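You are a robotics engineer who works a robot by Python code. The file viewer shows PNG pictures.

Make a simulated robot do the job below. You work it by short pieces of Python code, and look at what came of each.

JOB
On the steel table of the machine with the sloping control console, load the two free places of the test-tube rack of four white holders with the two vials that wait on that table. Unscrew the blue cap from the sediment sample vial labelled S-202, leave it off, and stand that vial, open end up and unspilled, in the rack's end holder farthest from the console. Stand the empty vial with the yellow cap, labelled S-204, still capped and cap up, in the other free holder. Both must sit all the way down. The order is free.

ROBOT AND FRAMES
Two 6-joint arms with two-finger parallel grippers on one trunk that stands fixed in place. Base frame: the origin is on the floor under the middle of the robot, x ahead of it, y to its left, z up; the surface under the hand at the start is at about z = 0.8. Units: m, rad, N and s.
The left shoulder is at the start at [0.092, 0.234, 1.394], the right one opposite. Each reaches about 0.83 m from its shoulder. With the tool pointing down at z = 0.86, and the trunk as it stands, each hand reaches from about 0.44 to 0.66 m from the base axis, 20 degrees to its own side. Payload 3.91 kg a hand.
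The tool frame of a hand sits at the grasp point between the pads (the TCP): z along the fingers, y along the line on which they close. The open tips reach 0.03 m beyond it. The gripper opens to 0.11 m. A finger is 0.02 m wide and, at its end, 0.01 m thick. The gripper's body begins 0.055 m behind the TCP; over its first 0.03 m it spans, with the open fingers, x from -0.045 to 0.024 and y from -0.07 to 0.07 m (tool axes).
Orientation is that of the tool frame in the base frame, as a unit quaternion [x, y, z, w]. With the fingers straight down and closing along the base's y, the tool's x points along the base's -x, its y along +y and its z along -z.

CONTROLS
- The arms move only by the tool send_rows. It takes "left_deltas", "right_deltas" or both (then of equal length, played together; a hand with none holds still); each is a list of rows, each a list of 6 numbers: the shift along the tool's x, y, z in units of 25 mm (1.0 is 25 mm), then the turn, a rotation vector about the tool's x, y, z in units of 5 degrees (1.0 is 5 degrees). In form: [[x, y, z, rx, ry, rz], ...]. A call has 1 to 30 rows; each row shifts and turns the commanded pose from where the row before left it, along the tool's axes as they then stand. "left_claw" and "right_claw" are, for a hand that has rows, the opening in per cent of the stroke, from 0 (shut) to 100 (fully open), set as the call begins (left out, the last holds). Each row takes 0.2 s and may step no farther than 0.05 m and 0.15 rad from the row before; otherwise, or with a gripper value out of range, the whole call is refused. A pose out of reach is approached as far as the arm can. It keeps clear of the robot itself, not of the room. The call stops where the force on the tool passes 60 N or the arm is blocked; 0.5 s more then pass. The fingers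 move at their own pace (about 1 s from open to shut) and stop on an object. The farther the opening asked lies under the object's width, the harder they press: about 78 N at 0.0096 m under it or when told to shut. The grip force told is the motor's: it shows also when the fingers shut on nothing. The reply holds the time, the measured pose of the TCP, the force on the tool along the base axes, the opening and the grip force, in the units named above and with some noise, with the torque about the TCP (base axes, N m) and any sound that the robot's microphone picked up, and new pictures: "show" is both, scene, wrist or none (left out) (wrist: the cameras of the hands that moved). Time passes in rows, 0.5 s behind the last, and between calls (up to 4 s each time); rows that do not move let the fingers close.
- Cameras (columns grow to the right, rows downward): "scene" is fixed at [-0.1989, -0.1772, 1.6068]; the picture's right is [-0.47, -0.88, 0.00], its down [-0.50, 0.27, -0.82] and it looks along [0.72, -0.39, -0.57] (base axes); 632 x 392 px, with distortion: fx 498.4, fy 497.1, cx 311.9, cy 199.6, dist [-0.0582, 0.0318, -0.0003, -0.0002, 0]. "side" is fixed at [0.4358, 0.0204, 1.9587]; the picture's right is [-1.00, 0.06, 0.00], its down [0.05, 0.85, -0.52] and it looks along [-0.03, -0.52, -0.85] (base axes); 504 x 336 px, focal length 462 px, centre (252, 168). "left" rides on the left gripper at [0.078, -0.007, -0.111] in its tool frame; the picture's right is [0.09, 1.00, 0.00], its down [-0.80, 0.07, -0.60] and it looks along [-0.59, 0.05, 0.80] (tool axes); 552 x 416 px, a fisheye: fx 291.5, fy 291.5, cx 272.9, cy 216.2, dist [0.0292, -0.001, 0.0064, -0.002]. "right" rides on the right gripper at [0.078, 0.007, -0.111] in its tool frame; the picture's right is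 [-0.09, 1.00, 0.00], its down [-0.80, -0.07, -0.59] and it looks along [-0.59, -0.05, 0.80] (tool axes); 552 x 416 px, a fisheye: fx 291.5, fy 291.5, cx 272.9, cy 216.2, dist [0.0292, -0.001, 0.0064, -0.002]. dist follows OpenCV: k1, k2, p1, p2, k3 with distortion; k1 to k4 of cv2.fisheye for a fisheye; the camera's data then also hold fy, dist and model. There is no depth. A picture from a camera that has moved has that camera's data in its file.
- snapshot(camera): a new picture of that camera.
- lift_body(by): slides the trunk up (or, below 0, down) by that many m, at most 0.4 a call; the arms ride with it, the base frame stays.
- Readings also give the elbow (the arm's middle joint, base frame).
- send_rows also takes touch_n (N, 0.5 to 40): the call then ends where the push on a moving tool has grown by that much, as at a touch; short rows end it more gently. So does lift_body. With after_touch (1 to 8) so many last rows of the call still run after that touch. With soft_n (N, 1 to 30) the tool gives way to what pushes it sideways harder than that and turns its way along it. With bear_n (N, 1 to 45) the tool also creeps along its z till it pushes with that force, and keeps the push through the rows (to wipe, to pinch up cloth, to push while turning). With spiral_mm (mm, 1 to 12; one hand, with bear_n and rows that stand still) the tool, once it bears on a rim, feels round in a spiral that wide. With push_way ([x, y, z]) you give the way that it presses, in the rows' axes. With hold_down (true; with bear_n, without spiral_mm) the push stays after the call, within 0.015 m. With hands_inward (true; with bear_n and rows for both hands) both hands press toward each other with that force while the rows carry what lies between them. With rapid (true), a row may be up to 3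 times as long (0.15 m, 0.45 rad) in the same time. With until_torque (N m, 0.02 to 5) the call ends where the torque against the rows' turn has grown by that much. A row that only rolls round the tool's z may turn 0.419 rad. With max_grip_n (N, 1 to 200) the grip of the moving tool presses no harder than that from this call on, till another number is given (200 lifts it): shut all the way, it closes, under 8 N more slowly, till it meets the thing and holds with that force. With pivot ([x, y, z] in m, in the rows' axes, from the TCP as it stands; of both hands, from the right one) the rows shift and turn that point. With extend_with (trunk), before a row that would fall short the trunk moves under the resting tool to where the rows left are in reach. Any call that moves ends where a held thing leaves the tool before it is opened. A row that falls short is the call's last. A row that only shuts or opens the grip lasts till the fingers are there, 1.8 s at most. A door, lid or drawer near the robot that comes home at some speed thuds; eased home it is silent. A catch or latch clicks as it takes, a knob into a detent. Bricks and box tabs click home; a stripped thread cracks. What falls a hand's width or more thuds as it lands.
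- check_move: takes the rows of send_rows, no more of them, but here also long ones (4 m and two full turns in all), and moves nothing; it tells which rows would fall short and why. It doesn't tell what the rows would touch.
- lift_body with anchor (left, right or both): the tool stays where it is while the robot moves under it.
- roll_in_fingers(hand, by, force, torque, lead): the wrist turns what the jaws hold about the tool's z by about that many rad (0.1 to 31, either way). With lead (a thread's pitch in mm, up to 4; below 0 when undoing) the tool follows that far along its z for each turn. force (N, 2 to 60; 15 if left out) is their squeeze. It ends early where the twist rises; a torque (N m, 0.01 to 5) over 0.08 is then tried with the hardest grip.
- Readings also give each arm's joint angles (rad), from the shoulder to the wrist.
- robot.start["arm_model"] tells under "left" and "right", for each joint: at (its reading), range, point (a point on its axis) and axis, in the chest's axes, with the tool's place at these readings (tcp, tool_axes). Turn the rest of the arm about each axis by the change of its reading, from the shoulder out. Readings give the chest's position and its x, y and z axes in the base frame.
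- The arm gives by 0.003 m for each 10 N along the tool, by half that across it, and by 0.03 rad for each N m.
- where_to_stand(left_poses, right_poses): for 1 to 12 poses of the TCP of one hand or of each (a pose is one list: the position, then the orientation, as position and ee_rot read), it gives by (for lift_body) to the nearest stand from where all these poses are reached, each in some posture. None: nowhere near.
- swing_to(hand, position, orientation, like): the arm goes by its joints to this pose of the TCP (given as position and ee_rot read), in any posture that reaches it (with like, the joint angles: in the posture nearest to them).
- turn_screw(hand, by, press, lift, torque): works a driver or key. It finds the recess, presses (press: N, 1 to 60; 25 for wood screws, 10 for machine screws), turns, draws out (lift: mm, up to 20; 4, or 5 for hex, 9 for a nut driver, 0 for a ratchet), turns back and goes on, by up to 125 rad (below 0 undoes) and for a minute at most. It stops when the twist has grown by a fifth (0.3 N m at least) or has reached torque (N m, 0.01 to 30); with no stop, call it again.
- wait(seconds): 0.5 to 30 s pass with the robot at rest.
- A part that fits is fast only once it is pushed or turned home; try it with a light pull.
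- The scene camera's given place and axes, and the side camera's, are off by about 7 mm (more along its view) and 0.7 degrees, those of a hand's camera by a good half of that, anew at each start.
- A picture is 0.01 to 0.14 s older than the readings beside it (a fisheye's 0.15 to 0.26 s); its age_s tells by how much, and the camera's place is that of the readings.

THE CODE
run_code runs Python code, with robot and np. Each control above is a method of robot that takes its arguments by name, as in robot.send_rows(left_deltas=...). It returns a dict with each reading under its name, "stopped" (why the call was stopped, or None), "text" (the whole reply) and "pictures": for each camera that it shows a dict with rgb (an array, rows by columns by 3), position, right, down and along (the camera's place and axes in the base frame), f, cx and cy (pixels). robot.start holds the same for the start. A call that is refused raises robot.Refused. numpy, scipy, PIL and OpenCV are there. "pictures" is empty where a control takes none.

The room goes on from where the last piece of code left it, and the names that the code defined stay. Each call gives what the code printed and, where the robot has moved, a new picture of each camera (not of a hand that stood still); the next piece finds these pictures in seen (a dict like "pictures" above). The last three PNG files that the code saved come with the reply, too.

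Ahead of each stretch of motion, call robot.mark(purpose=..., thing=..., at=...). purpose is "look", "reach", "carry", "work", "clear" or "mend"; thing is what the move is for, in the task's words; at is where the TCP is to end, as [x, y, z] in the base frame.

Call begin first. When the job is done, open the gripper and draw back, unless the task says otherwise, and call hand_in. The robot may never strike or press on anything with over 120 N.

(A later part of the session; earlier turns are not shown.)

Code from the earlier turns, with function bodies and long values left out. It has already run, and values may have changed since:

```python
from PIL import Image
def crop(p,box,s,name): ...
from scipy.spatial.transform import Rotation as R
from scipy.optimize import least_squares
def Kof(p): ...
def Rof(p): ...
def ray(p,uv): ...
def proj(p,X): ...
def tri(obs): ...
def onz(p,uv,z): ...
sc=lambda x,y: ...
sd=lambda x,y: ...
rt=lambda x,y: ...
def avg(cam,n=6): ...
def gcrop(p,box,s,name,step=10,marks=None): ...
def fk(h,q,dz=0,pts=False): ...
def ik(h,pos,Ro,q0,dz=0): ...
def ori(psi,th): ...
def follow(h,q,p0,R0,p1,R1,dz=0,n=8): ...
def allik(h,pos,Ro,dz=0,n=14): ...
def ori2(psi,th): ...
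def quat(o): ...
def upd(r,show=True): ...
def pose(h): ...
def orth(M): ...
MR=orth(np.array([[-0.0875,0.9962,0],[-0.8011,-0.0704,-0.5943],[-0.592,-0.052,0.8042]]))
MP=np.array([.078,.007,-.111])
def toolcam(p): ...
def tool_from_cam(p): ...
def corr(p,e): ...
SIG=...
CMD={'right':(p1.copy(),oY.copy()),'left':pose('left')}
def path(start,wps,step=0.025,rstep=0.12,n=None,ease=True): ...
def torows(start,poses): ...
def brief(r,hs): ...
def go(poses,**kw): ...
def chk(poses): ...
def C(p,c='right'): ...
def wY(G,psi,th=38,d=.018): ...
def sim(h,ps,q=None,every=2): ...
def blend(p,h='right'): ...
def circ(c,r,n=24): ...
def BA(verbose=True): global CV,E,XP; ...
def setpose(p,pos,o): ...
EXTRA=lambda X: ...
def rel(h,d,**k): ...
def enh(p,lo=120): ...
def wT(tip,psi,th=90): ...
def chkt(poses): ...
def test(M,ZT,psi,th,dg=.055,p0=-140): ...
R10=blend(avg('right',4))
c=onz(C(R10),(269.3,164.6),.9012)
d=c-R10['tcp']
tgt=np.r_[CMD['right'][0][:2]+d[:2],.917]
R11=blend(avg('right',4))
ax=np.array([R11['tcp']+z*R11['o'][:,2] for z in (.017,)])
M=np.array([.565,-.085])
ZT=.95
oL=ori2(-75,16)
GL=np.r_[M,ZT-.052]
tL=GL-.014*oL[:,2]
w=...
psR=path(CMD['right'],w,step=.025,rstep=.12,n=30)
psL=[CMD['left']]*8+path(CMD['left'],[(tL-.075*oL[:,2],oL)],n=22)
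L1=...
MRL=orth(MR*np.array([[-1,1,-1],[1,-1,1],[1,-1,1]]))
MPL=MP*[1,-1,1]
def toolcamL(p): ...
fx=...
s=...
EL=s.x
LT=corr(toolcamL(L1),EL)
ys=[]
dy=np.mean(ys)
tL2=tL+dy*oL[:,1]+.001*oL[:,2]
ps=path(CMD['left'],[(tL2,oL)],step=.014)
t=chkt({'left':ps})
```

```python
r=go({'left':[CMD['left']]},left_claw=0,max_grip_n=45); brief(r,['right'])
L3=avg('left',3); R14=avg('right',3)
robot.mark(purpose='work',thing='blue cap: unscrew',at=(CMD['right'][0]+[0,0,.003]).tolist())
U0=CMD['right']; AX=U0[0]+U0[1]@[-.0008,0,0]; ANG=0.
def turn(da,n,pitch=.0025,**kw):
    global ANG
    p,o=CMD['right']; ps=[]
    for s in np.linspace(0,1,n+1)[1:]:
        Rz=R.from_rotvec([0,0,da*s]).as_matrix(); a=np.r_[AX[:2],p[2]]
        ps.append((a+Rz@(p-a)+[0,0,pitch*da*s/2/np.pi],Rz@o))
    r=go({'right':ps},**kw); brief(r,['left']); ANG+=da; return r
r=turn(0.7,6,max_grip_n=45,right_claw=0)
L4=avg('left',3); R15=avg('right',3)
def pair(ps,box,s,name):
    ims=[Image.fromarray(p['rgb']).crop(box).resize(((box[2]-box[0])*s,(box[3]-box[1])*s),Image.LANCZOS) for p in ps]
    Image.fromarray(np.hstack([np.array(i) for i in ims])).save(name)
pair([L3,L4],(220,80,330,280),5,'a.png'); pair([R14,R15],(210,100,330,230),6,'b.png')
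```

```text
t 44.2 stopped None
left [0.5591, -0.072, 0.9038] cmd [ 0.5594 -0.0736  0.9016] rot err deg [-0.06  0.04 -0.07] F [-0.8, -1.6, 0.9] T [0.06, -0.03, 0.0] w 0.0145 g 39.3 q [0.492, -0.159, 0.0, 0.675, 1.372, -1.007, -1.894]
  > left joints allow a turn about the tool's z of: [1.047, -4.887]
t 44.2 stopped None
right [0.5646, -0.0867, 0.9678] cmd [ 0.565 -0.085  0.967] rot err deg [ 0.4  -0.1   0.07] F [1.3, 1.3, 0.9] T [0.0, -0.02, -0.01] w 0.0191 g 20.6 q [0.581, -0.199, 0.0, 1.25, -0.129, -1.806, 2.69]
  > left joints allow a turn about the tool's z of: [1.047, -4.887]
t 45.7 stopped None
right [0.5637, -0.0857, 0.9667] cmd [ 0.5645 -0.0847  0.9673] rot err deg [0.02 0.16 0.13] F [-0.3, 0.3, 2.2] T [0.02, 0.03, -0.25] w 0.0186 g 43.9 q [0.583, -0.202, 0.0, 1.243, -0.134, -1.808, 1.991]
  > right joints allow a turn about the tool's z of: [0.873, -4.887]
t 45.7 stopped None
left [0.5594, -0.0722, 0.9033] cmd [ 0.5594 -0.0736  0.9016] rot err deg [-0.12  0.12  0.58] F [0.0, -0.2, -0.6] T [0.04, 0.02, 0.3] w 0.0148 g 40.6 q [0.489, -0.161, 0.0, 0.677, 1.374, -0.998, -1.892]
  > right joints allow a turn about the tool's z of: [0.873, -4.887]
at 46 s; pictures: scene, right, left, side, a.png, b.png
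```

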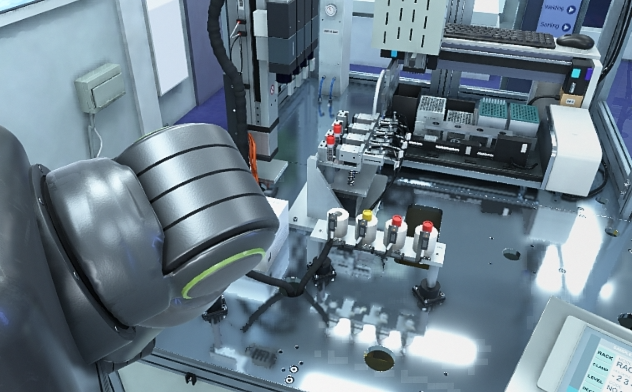

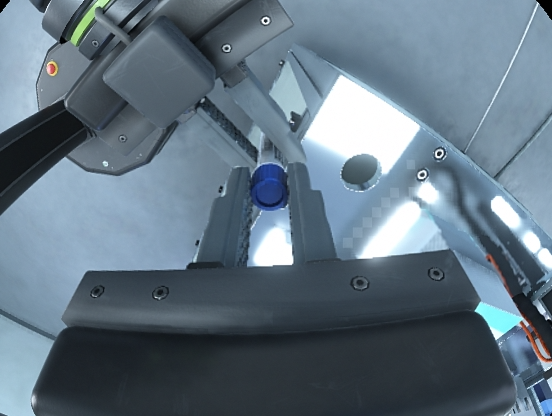

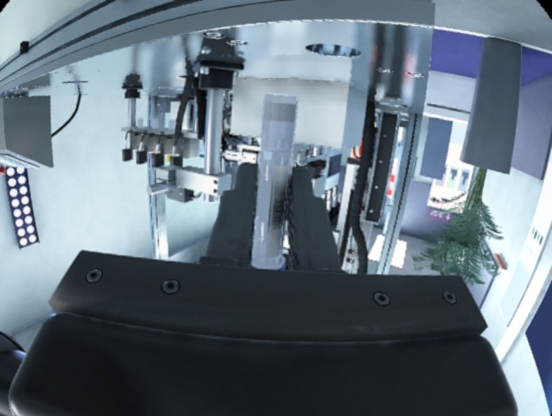

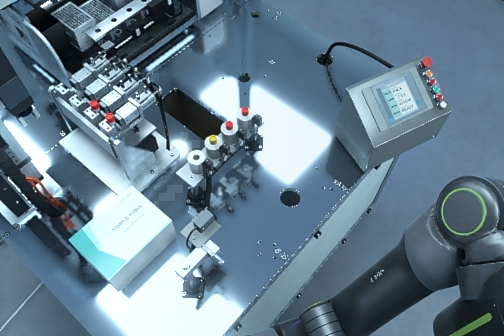

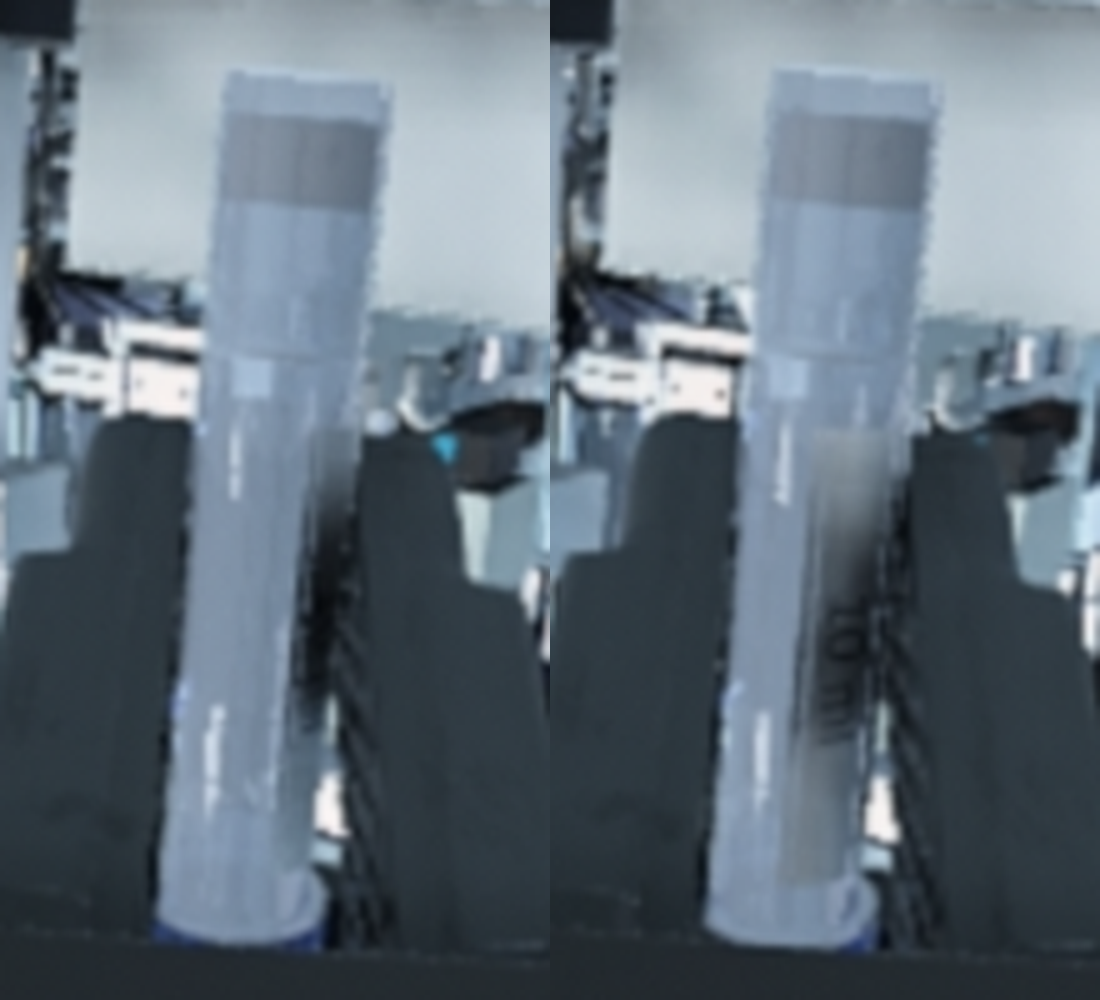

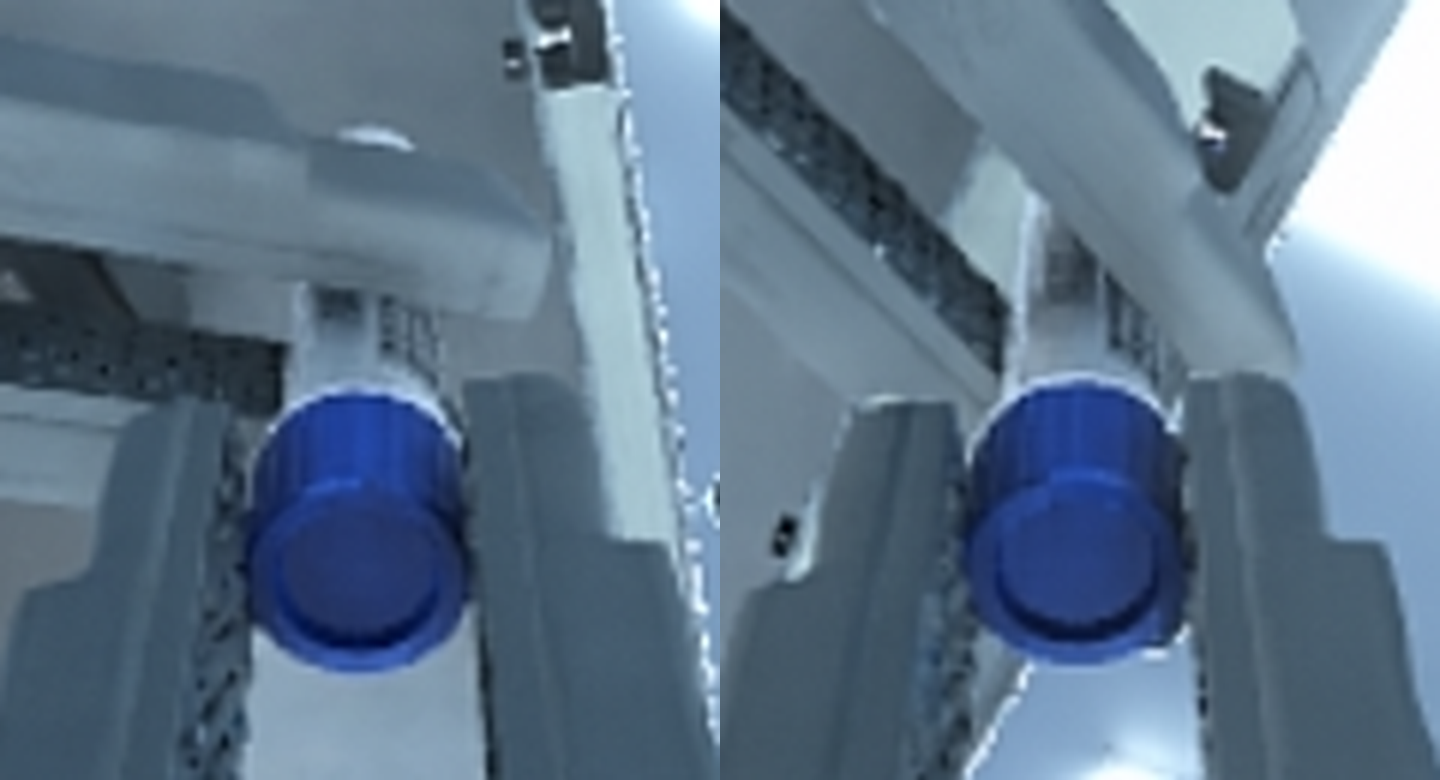

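```python
AX=CMD['right'][0]+CMD['right'][1]@[-.0004,0,0]
r=go({'left':[CMD['left']],'right':[CMD['right']]},left_claw=0,right_claw=0,max_grip_n=200)
r=turn(0.5,5)
L5=avg('left',3); R16=avg('right',3)
pair([L4,L5],(220,80,330,280),5,'a.png'); pair([R15,R16],(210,100,330,230),6,'b.png')
```

```text
t 46.2 stopped None
left [0.5593, -0.0723, 0.9031] cmd [ 0.5594 -0.0736  0.9016] rot err deg [-0.02  0.28  0.37] F [-0.7, -0.7, 0.3] T [0.04, 0.01, 0.27] w 0.0146 g 78.0 q [0.49, -0.161, 0.0, 0.677, 1.372, -0.998, -1.89]
right [0.5636, -0.0859, 0.9665] cmd [ 0.5645 -0.0847  0.9673] rot err deg [ 0.11  0.23 -0.04] F [-0.2, 1.1, 2.5] T [0.03, 0.03, -0.31] w 0.0183 g 78.3 q [0.583, -0.201, 0.0, 1.241, -0.133, -1.808, 1.99]
  > left joints allow a turn about the tool's z of: [1.047, -4.887]
  > right joints allow a turn about the tool's z of: [0.873, -4.887]
t 47.6 stopped None
right [0.5636, -0.0855, 0.9669] cmd [ 0.5643 -0.0847  0.9675] rot err deg [-0.21  0.3  -0.24] F [-2.0, -0.8, 1.0] T [-0.07, 0.03, -0.3] w 0.0183 g 78.1 q [0.585, -0.204, 0.0, 1.241, -0.141, -1.81, 1.496]
  > right joints allow a turn about the tool's z of: [1.396, -4.363]
t 47.6 stopped None
left [0.5596, -0.0722, 0.9034] cmd [ 0.5594 -0.0736  0.9016] rot err deg [-0.02  0.25  0.59] F [2.7, 0.5, 0.2] T [0.03, 0.05, 0.37] w 0.0146 g 78.6 q [0.489, -0.161, 0.0, 0.679, 1.372, -0.998, -1.887]
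  > right joints allow a turn about the tool's z of: [1.396, -4.363]
at 48 s; pictures: scene, right, side, a.png, b.png
```

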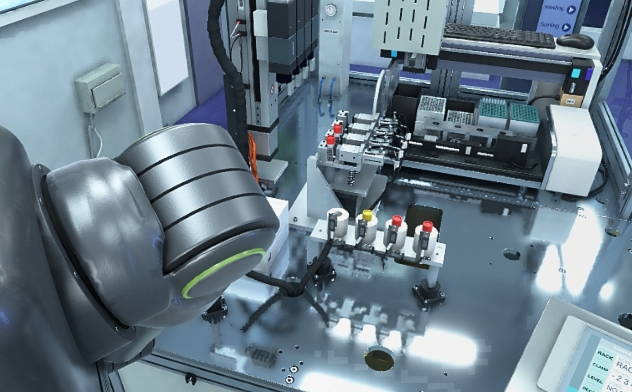

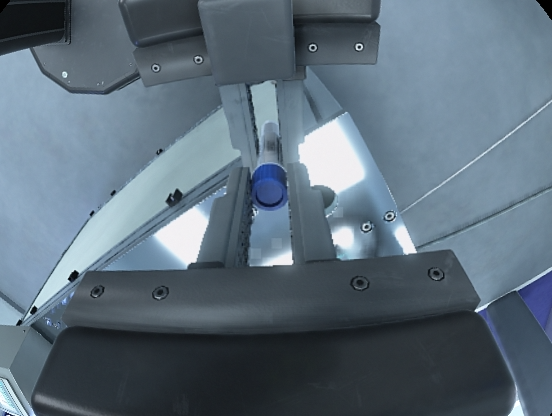

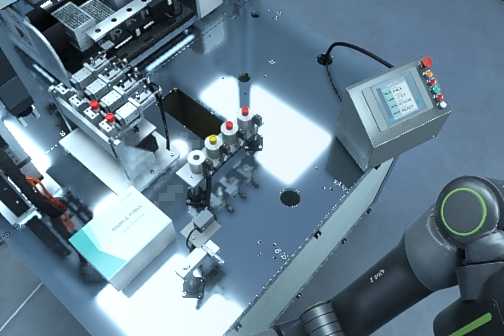

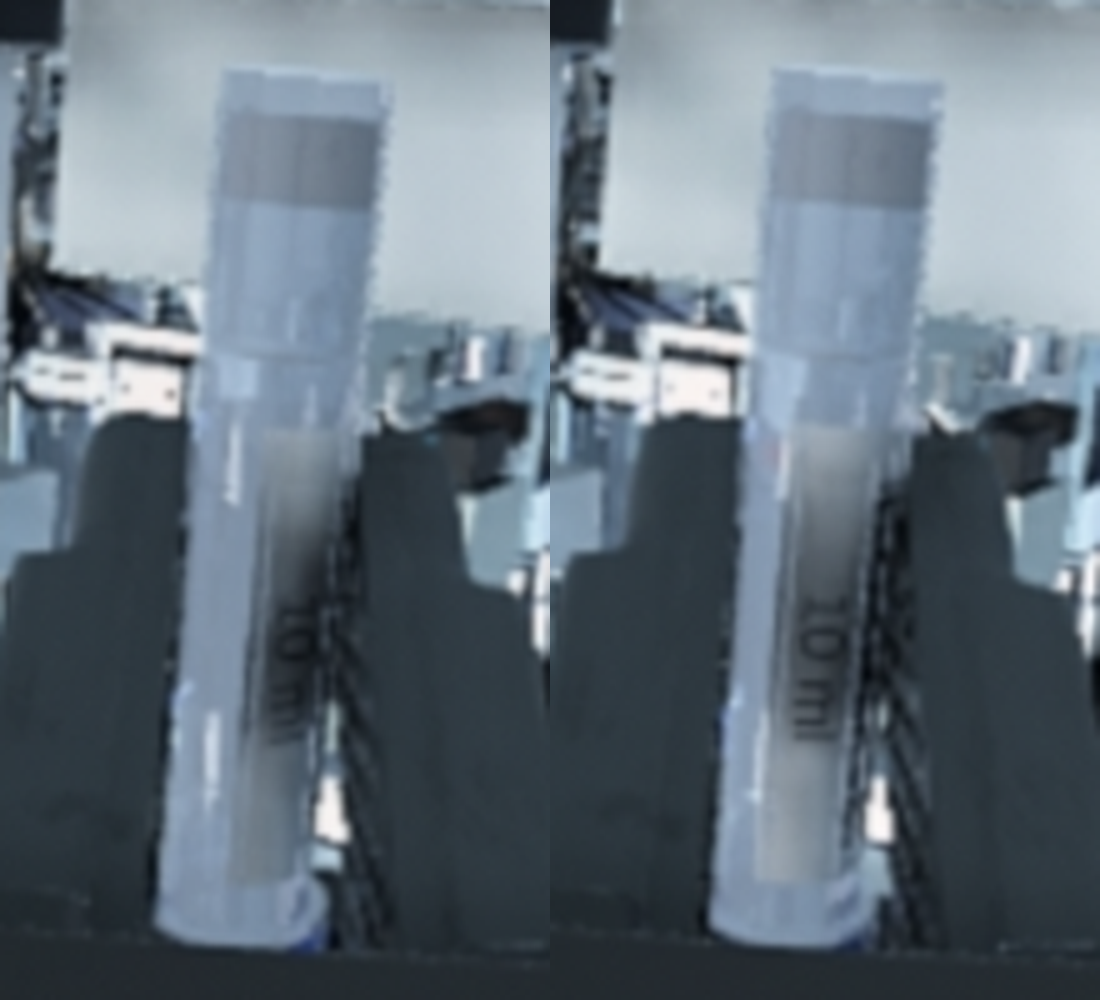

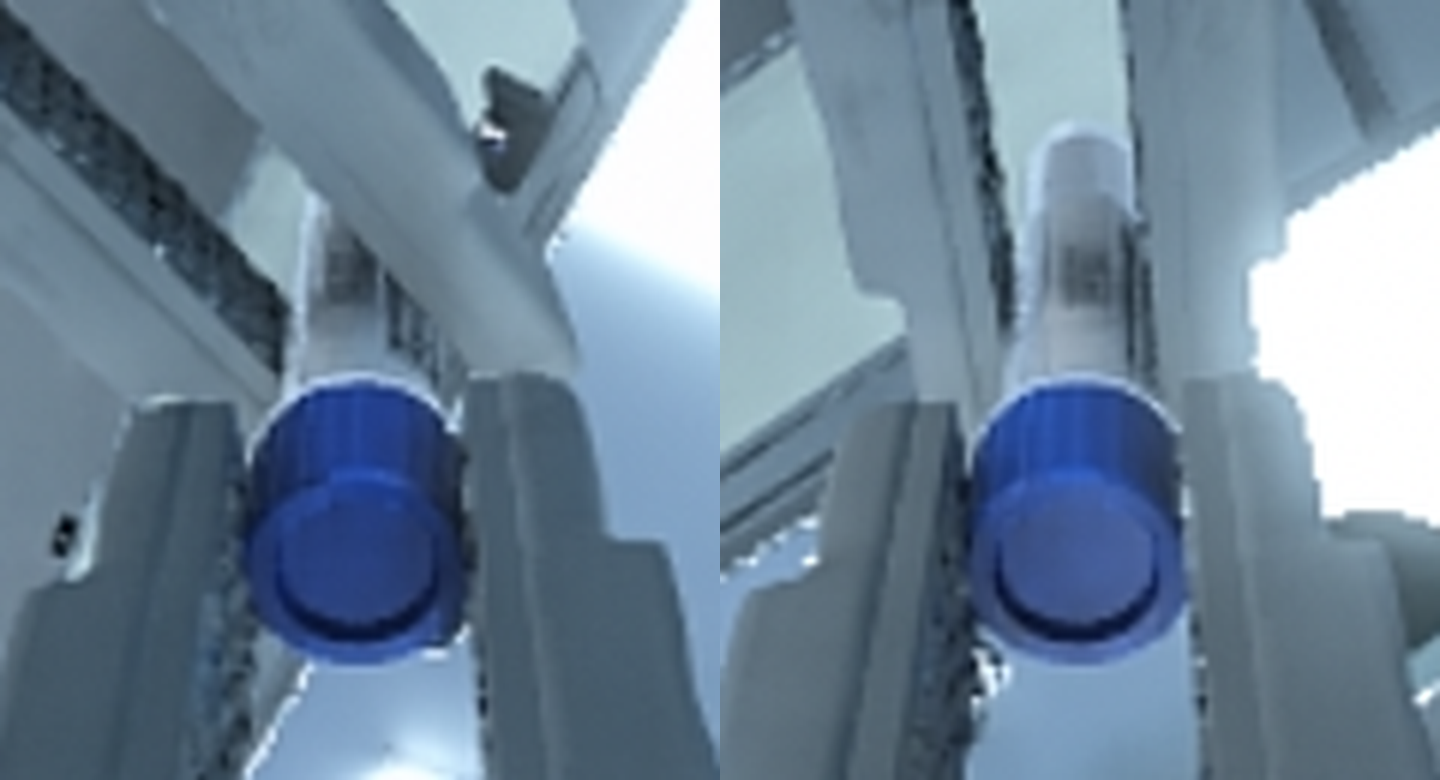

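```python
r=turn(0.6,5)
L6=avg('left',3); R17=avg('right',3)
pair([L5,L6],(220,80,330,280),5,'a.png'); pair([R16,R17],(230,110,310,220),9,'b.png')
```

```text
t 49.0 stopped None
right [0.5635, -0.0855, 0.9667] cmd [ 0.5641 -0.0849  0.9677] rot err deg [-0.5   0.3   0.44] F [-5.5, -0.7, 3.5] T [-0.01, 0.18, -0.03] w 0.0183 g 77.9 q [0.585, -0.204, 0.0, 1.239, -0.143, -1.81, 0.887]
  > right joints allow a turn about the tool's z of: [2.094, -3.84]
t 49.0 stopped None
left [0.5592, -0.0736, 0.9014] cmd [ 0.5594 -0.0736  0.9016] rot err deg [-0.06  0.42  0.14] F [4.2, 0.7, 0.2] T [0.0, 0.13, 0.1] w 0.0146 g 77.6 q [0.496, -0.157, 0.0, 0.668, 1.374, -1.004, -1.89]
  > right joints allow a turn about the tool's z of: [2.094, -3.84]
at 49 s; pictures: scene, right, side, a.png, b.png
```

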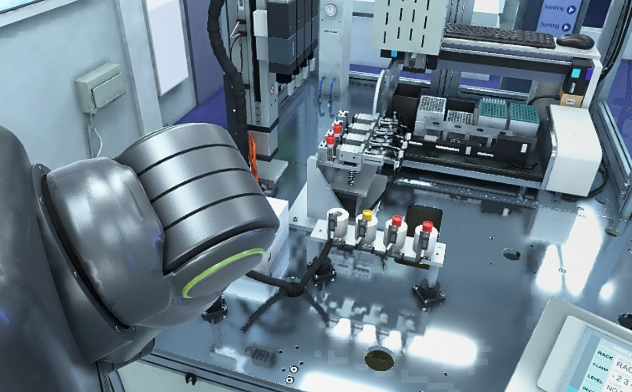

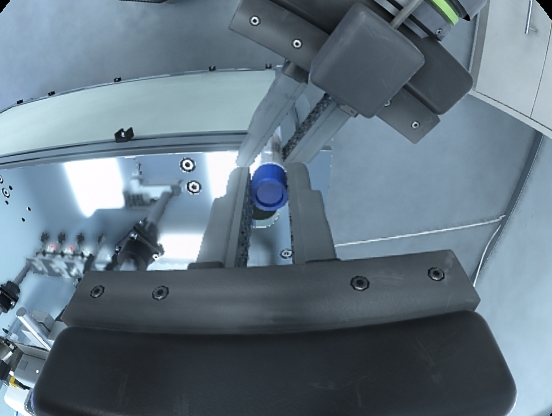

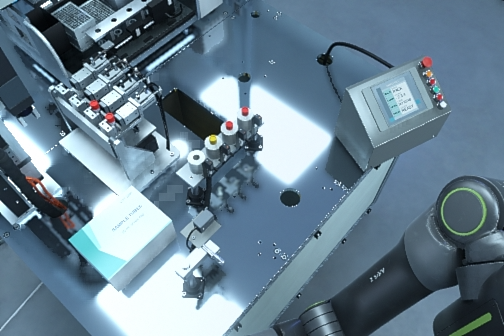

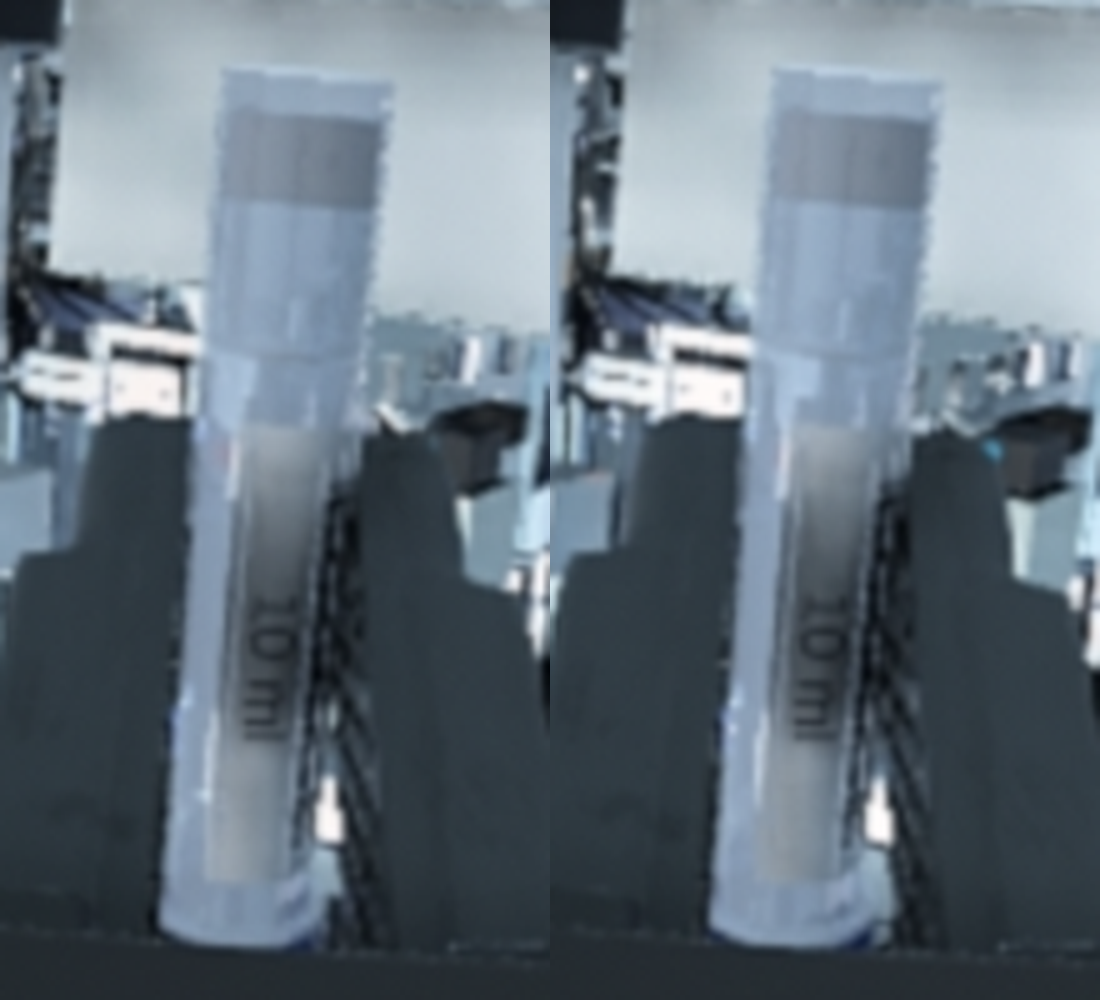

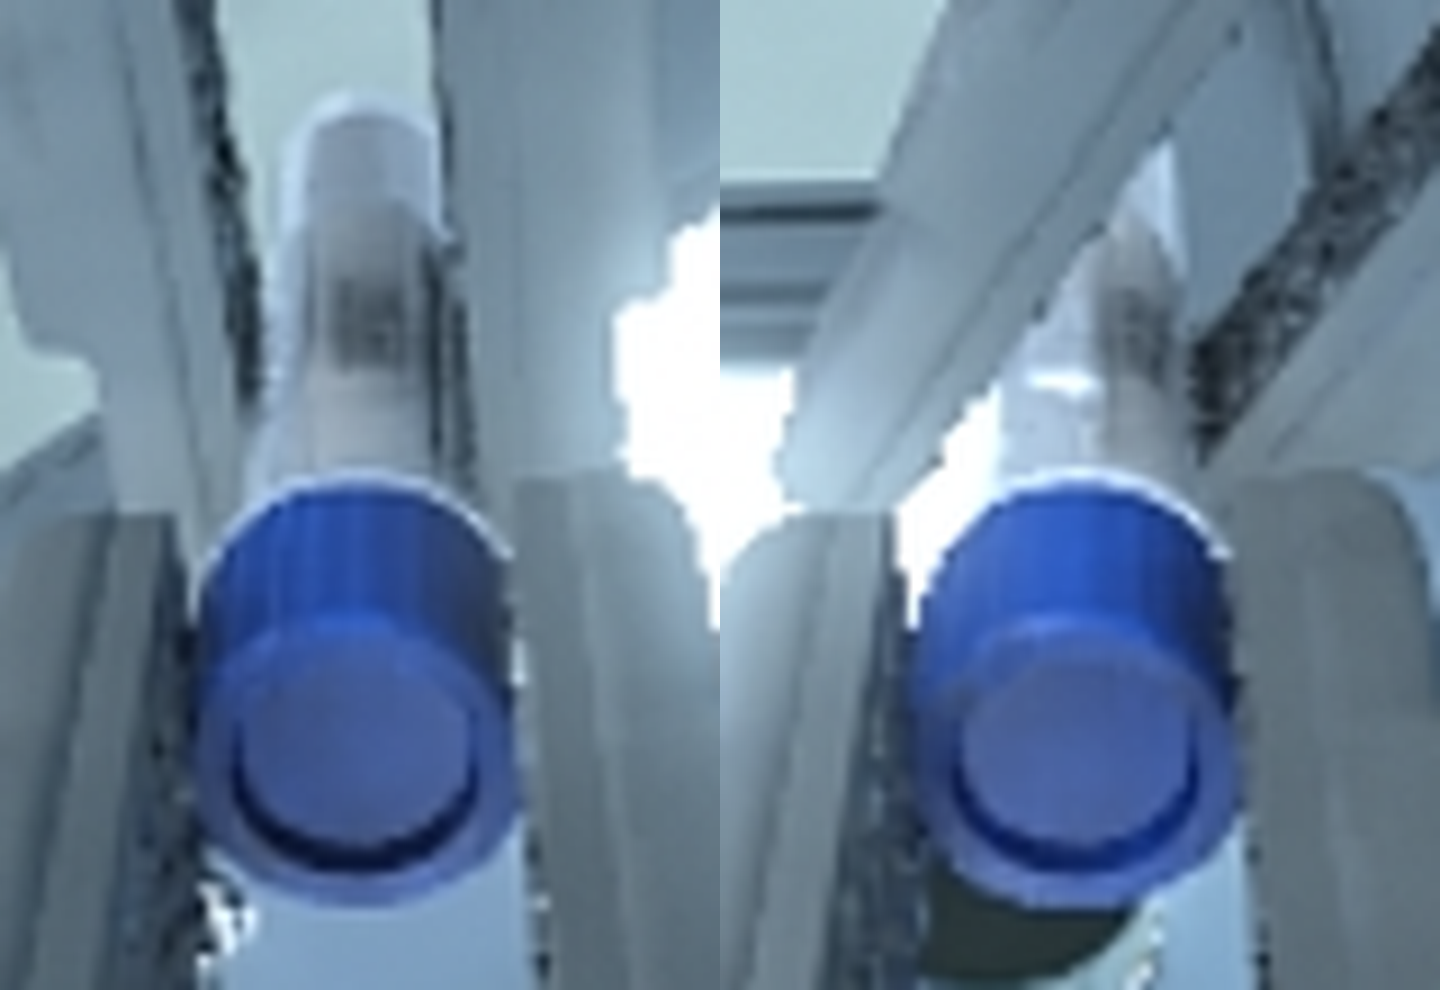

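```python
def turn2(da,n,d,**kw):
    global ANG
    p,o=CMD['right']; ps=[(p+np.array(d)*s,R.from_rotvec([0,0,da*s]).as_matrix()@o) for s in np.linspace(0,1,n+1)[1:]]
    r=go({'right':ps},**kw); brief(r,['left']); ANG+=da; return r
r=turn2(1.85,13,[-.0006,-.0004,.0013])
L7=avg('left',3); R18=avg('right',3)
pair([L6,L7],(220,80,330,280),5,'a.png'); pair([R17,R18],(230,110,310,220),9,'b.png')
```

```text
t 51.9 stopped None
right [0.5626, -0.0864, 0.9675] cmd [ 0.5635 -0.0853  0.969 ] rot err deg [-0.09  0.35  0.44] F [-2.2, -2.2, 1.8] T [-0.11, 0.05, -0.07] w 0.0183 g 78.0 q [0.583, -0.199, 0.0, 1.248, -0.133, -1.815, -0.967]
  > right joints allow a turn about the tool's z of: [3.84, -1.92]
t 51.9 stopped None
left [0.5601, -0.0733, 0.9029] cmd [ 0.5594 -0.0736  0.9016] rot err deg [0.02 0.36 0.2 ] F [2.3, 1.5, -0.1] T [0.03, 0.1, 0.05] w 0.0146 g 77.9 q [0.494, -0.159, 0.0, 0.672, 1.372, -1.005, -1.89]
  > right joints allow a turn about the tool's z of: [3.84, -1.92]
at 52 s; pictures: scene, right, side, a.png, b.png
```

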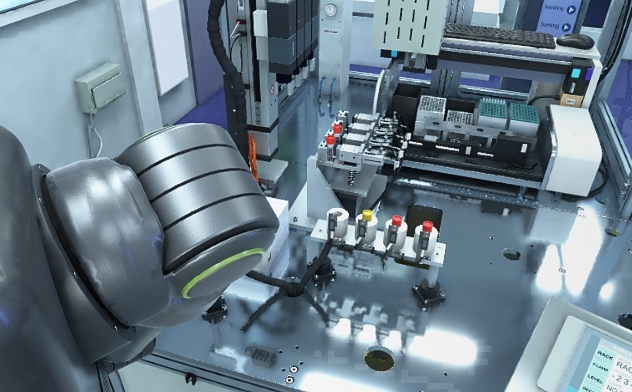

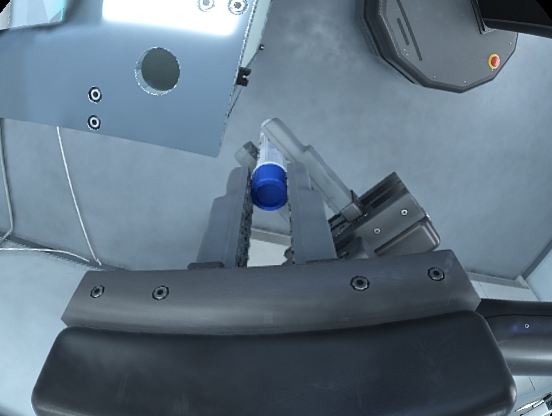

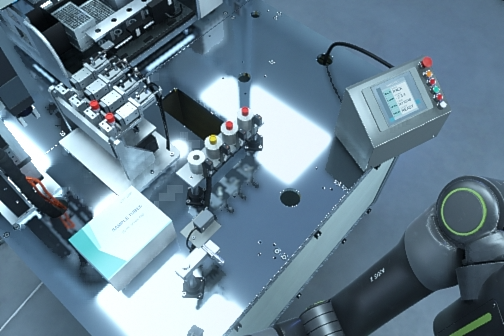

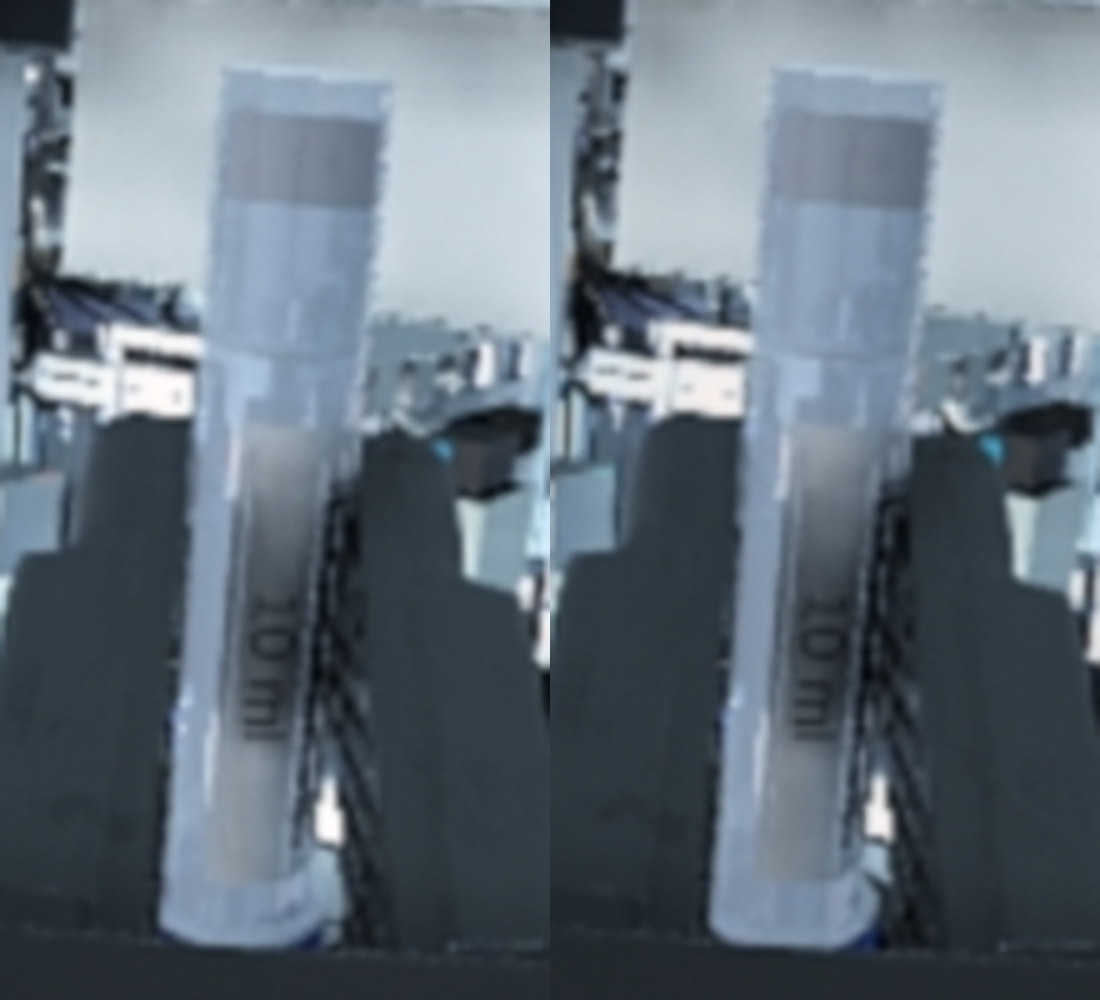

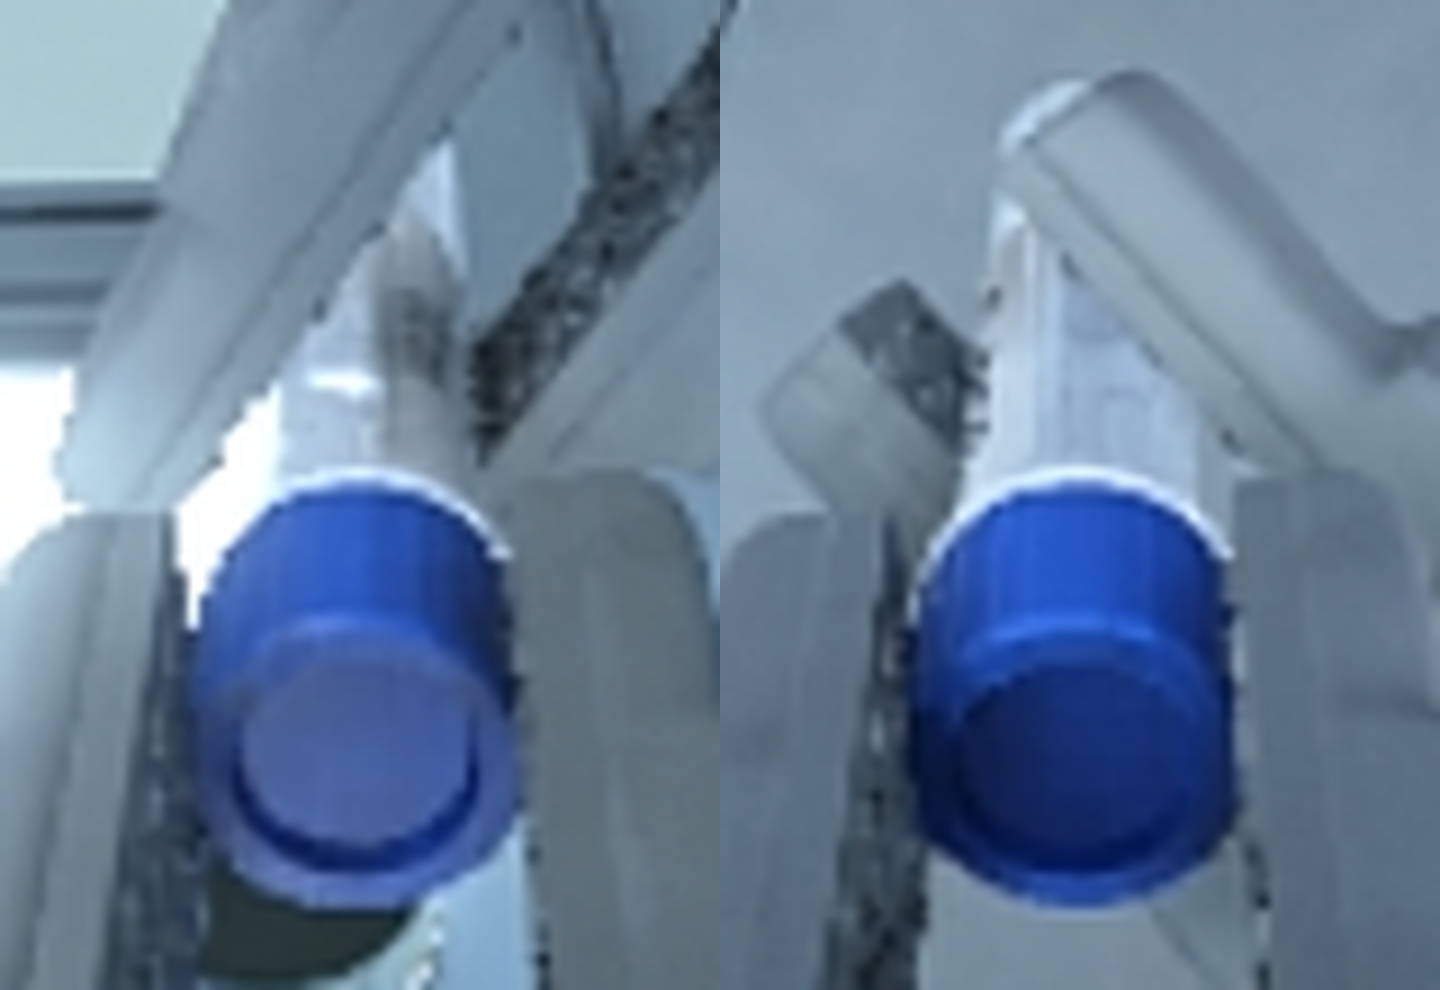

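```python
r=turn2(1.85,13,[0,-.0003,.0035])
L8=avg('left',3); R19=avg('right',3)
pair([L7,L8],(220,80,330,280),5,'a.png'); pair([R18,R19],(230,110,310,220),9,'b.png')
```

```text
t 54.8 stopped None
right [0.5627, -0.0861, 0.9707] cmd [ 0.5635 -0.0856  0.9725] rot err deg [-0.12 -0.11  0.56] F [2.7, -3.0, -4.5] T [-0.15, -0.02, 0.0] w 0.0183 g 77.6 q [0.579, -0.204, 0.0, 1.262, -0.143, -1.817, -2.822]
  > right joints allow a turn about the tool's z of: [5.76, -0.175]
t 54.8 stopped None
left [0.558, -0.073, 0.9032] cmd [ 0.5594 -0.0736  0.9016] rot err deg [-0.29 -0.    0.03] F [-2.3, 2.1, 2.6] T [-0.09, -0.13, 0.0] w 0.0146 g 77.8 q [0.49, -0.159, 0.0, 0.679, 1.375, -1.011, -1.894]
  > right joints allow a turn about the tool's z of: [5.76, -0.175]
at 55 s; pictures: scene, right, side, a.png, b.png
```

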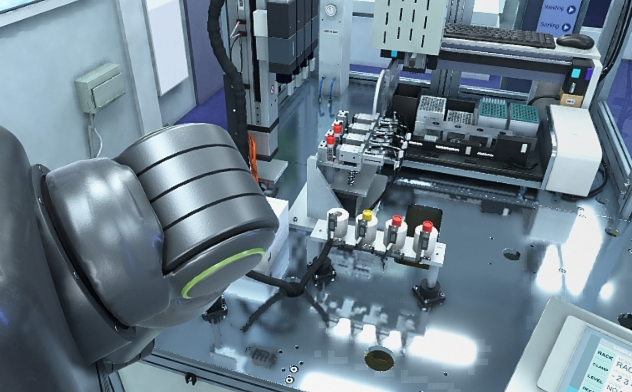

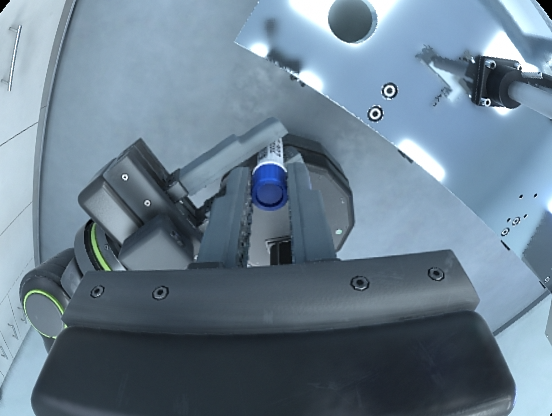

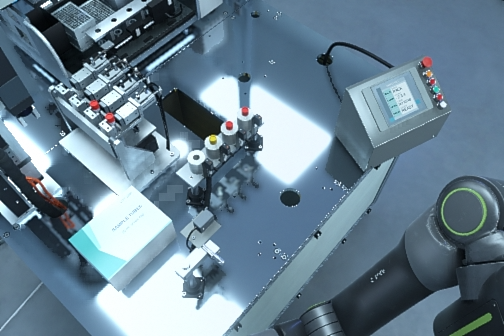

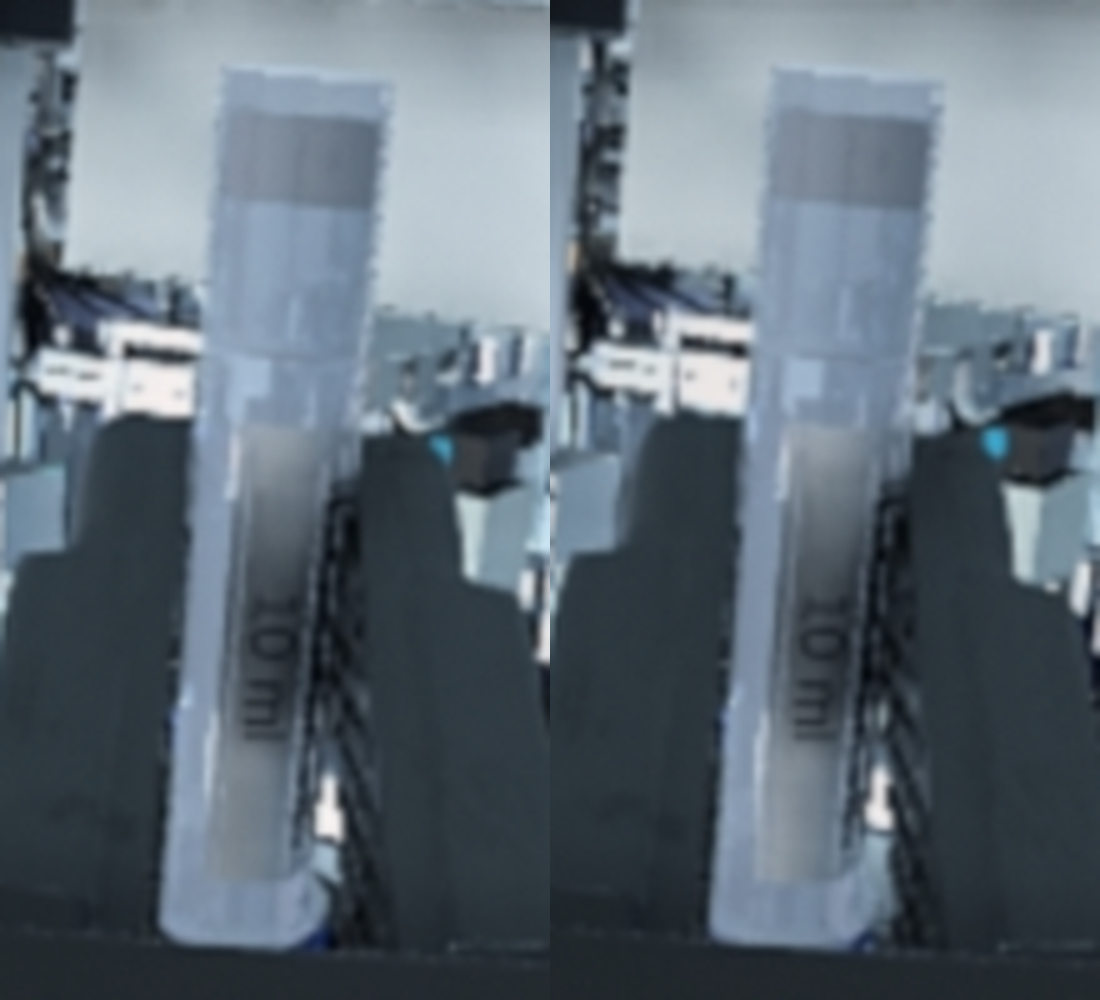

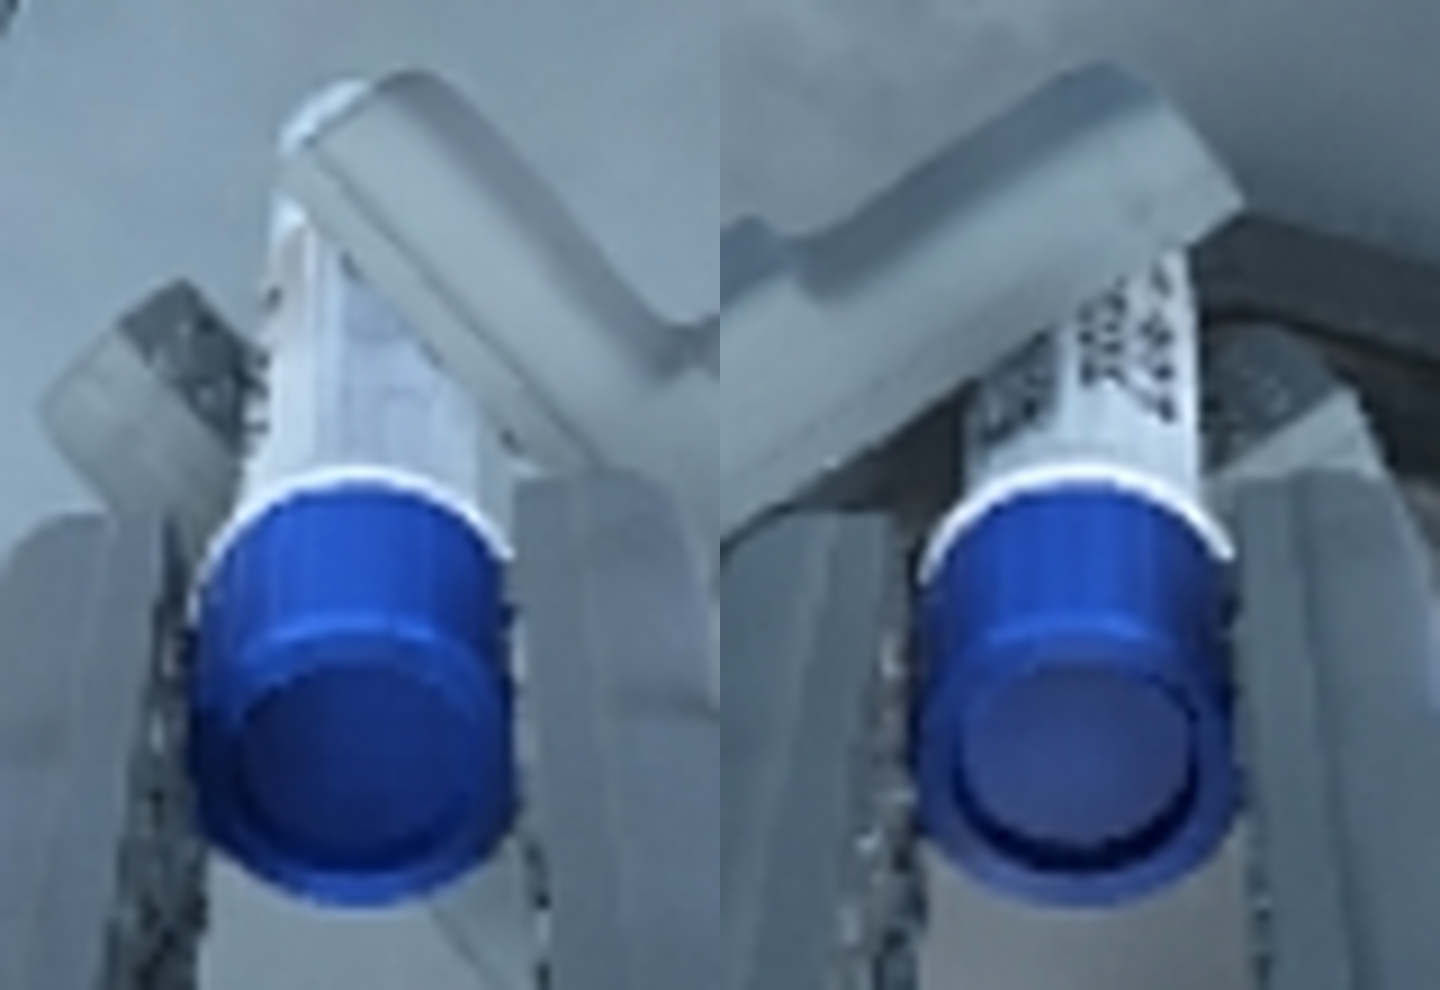

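```python
r=go({'right':[CMD['right']]},right_claw=28)
p,o=CMD['right']; p=np.array([.5638,-.0858,.9692]); ps=[(p,R.from_rotvec([0,0,-a]).as_matrix()@o) for a in np.cumsum([.14,.3]+[.41]*10+[.3,.14])]
r=go({'right':ps})
R20=avg('right',2)
r=go({'right':[CMD['right']]},right_claw=0,max_grip_n=25); brief(r,['left'])
r=turn2(1.0,7,[0,0,.003])
L9=avg('left',3); R21=avg('right',3)
pair([R20,R21],(230,110,310,220),9,'b.png')
```

```text
t 56.4 stopped None
right [0.5642, -0.0871, 0.9702] cmd [ 0.5635 -0.0856  0.9725] rot err deg [-0.12 -0.11  1.14] F [-0.6, -0.9, -0.9] T [-0.03, 0.03, -0.02] w 0.0302 g 0.1 q [0.581, -0.202, 0.0, 1.257, -0.14, -1.817, -2.833]
  > right joints allow a turn about the tool's z of: [5.76, -0.175]
t 59.6 stopped None
right [0.5631, -0.085, 0.9689] cmd [ 0.5638 -0.0858  0.9692] rot err deg [-0.03  0.25 -0.22] F [0.5, 0.1, 0.1] T [0.0, 0.02, 0.02] w 0.0302 g 0.0 q [0.583, -0.202, 0.0, 1.25, -0.138, -1.813, 2.175]
  > right joints allow a turn about the tool's z of: [0.698, -5.061]
t 61.1 stopped None
right [0.5628, -0.0864, 0.968] cmd [ 0.5638 -0.0858  0.9692] rot err deg [-0.1   0.35 -0.38] F [0.8, 0.2, 0.5] T [0.02, -0.03, -0.01] w 0.0191 g 20.5 q [0.583, -0.201, 0.0, 1.246, -0.136, -1.815, 2.176]
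  > right joints allow a turn about the tool's z of: [0.698, -5.061]
t 61.1 stopped None
left [0.5582, -0.0742, 0.9029] cmd [ 0.5594 -0.0736  0.9016] rot err deg [-0.03  0.19  0.11] F [0.1, -1.1, -0.6] T [0.03, 0.05, 0.01] w 0.0146 g 77.7 q [0.494, -0.159, 0.0, 0.672, 1.372, -1.007, -1.892]
  > right joints allow a turn about the tool's z of: [0.698, -5.061]
t 62.9 stopped None
right [0.5627, -0.0857, 0.9692] cmd [ 0.5638 -0.0858  0.9722] rot err deg [ 0.26  0.25 -0.12] F [-0.5, 0.0, -1.3] T [-0.12, 0.05, -0.04] w 0.0191 g 21.3 q [0.583, -0.201, 0.0, 1.251, -0.131, -1.817, 1.173]
  > right joints allow a turn about the tool's z of: [1.745, -4.189]
t 62.9 stopped None
left [0.5593, -0.0726, 0.904] cmd [ 0.5594 -0.0736  0.9016] rot err deg [-0.08  0.24  0.18] F [0.9, 0.0, 3.0] T [0.03, 0.03, 0.03] w 0.0146 g 78.2 q [0.494, -0.159, 0.0, 0.677, 1.37, -1.005, -1.888]
  > right joints allow a turn about the tool's z of: [1.745, -4.189]
at 63 s; pictures: scene, right, side, b.png
```

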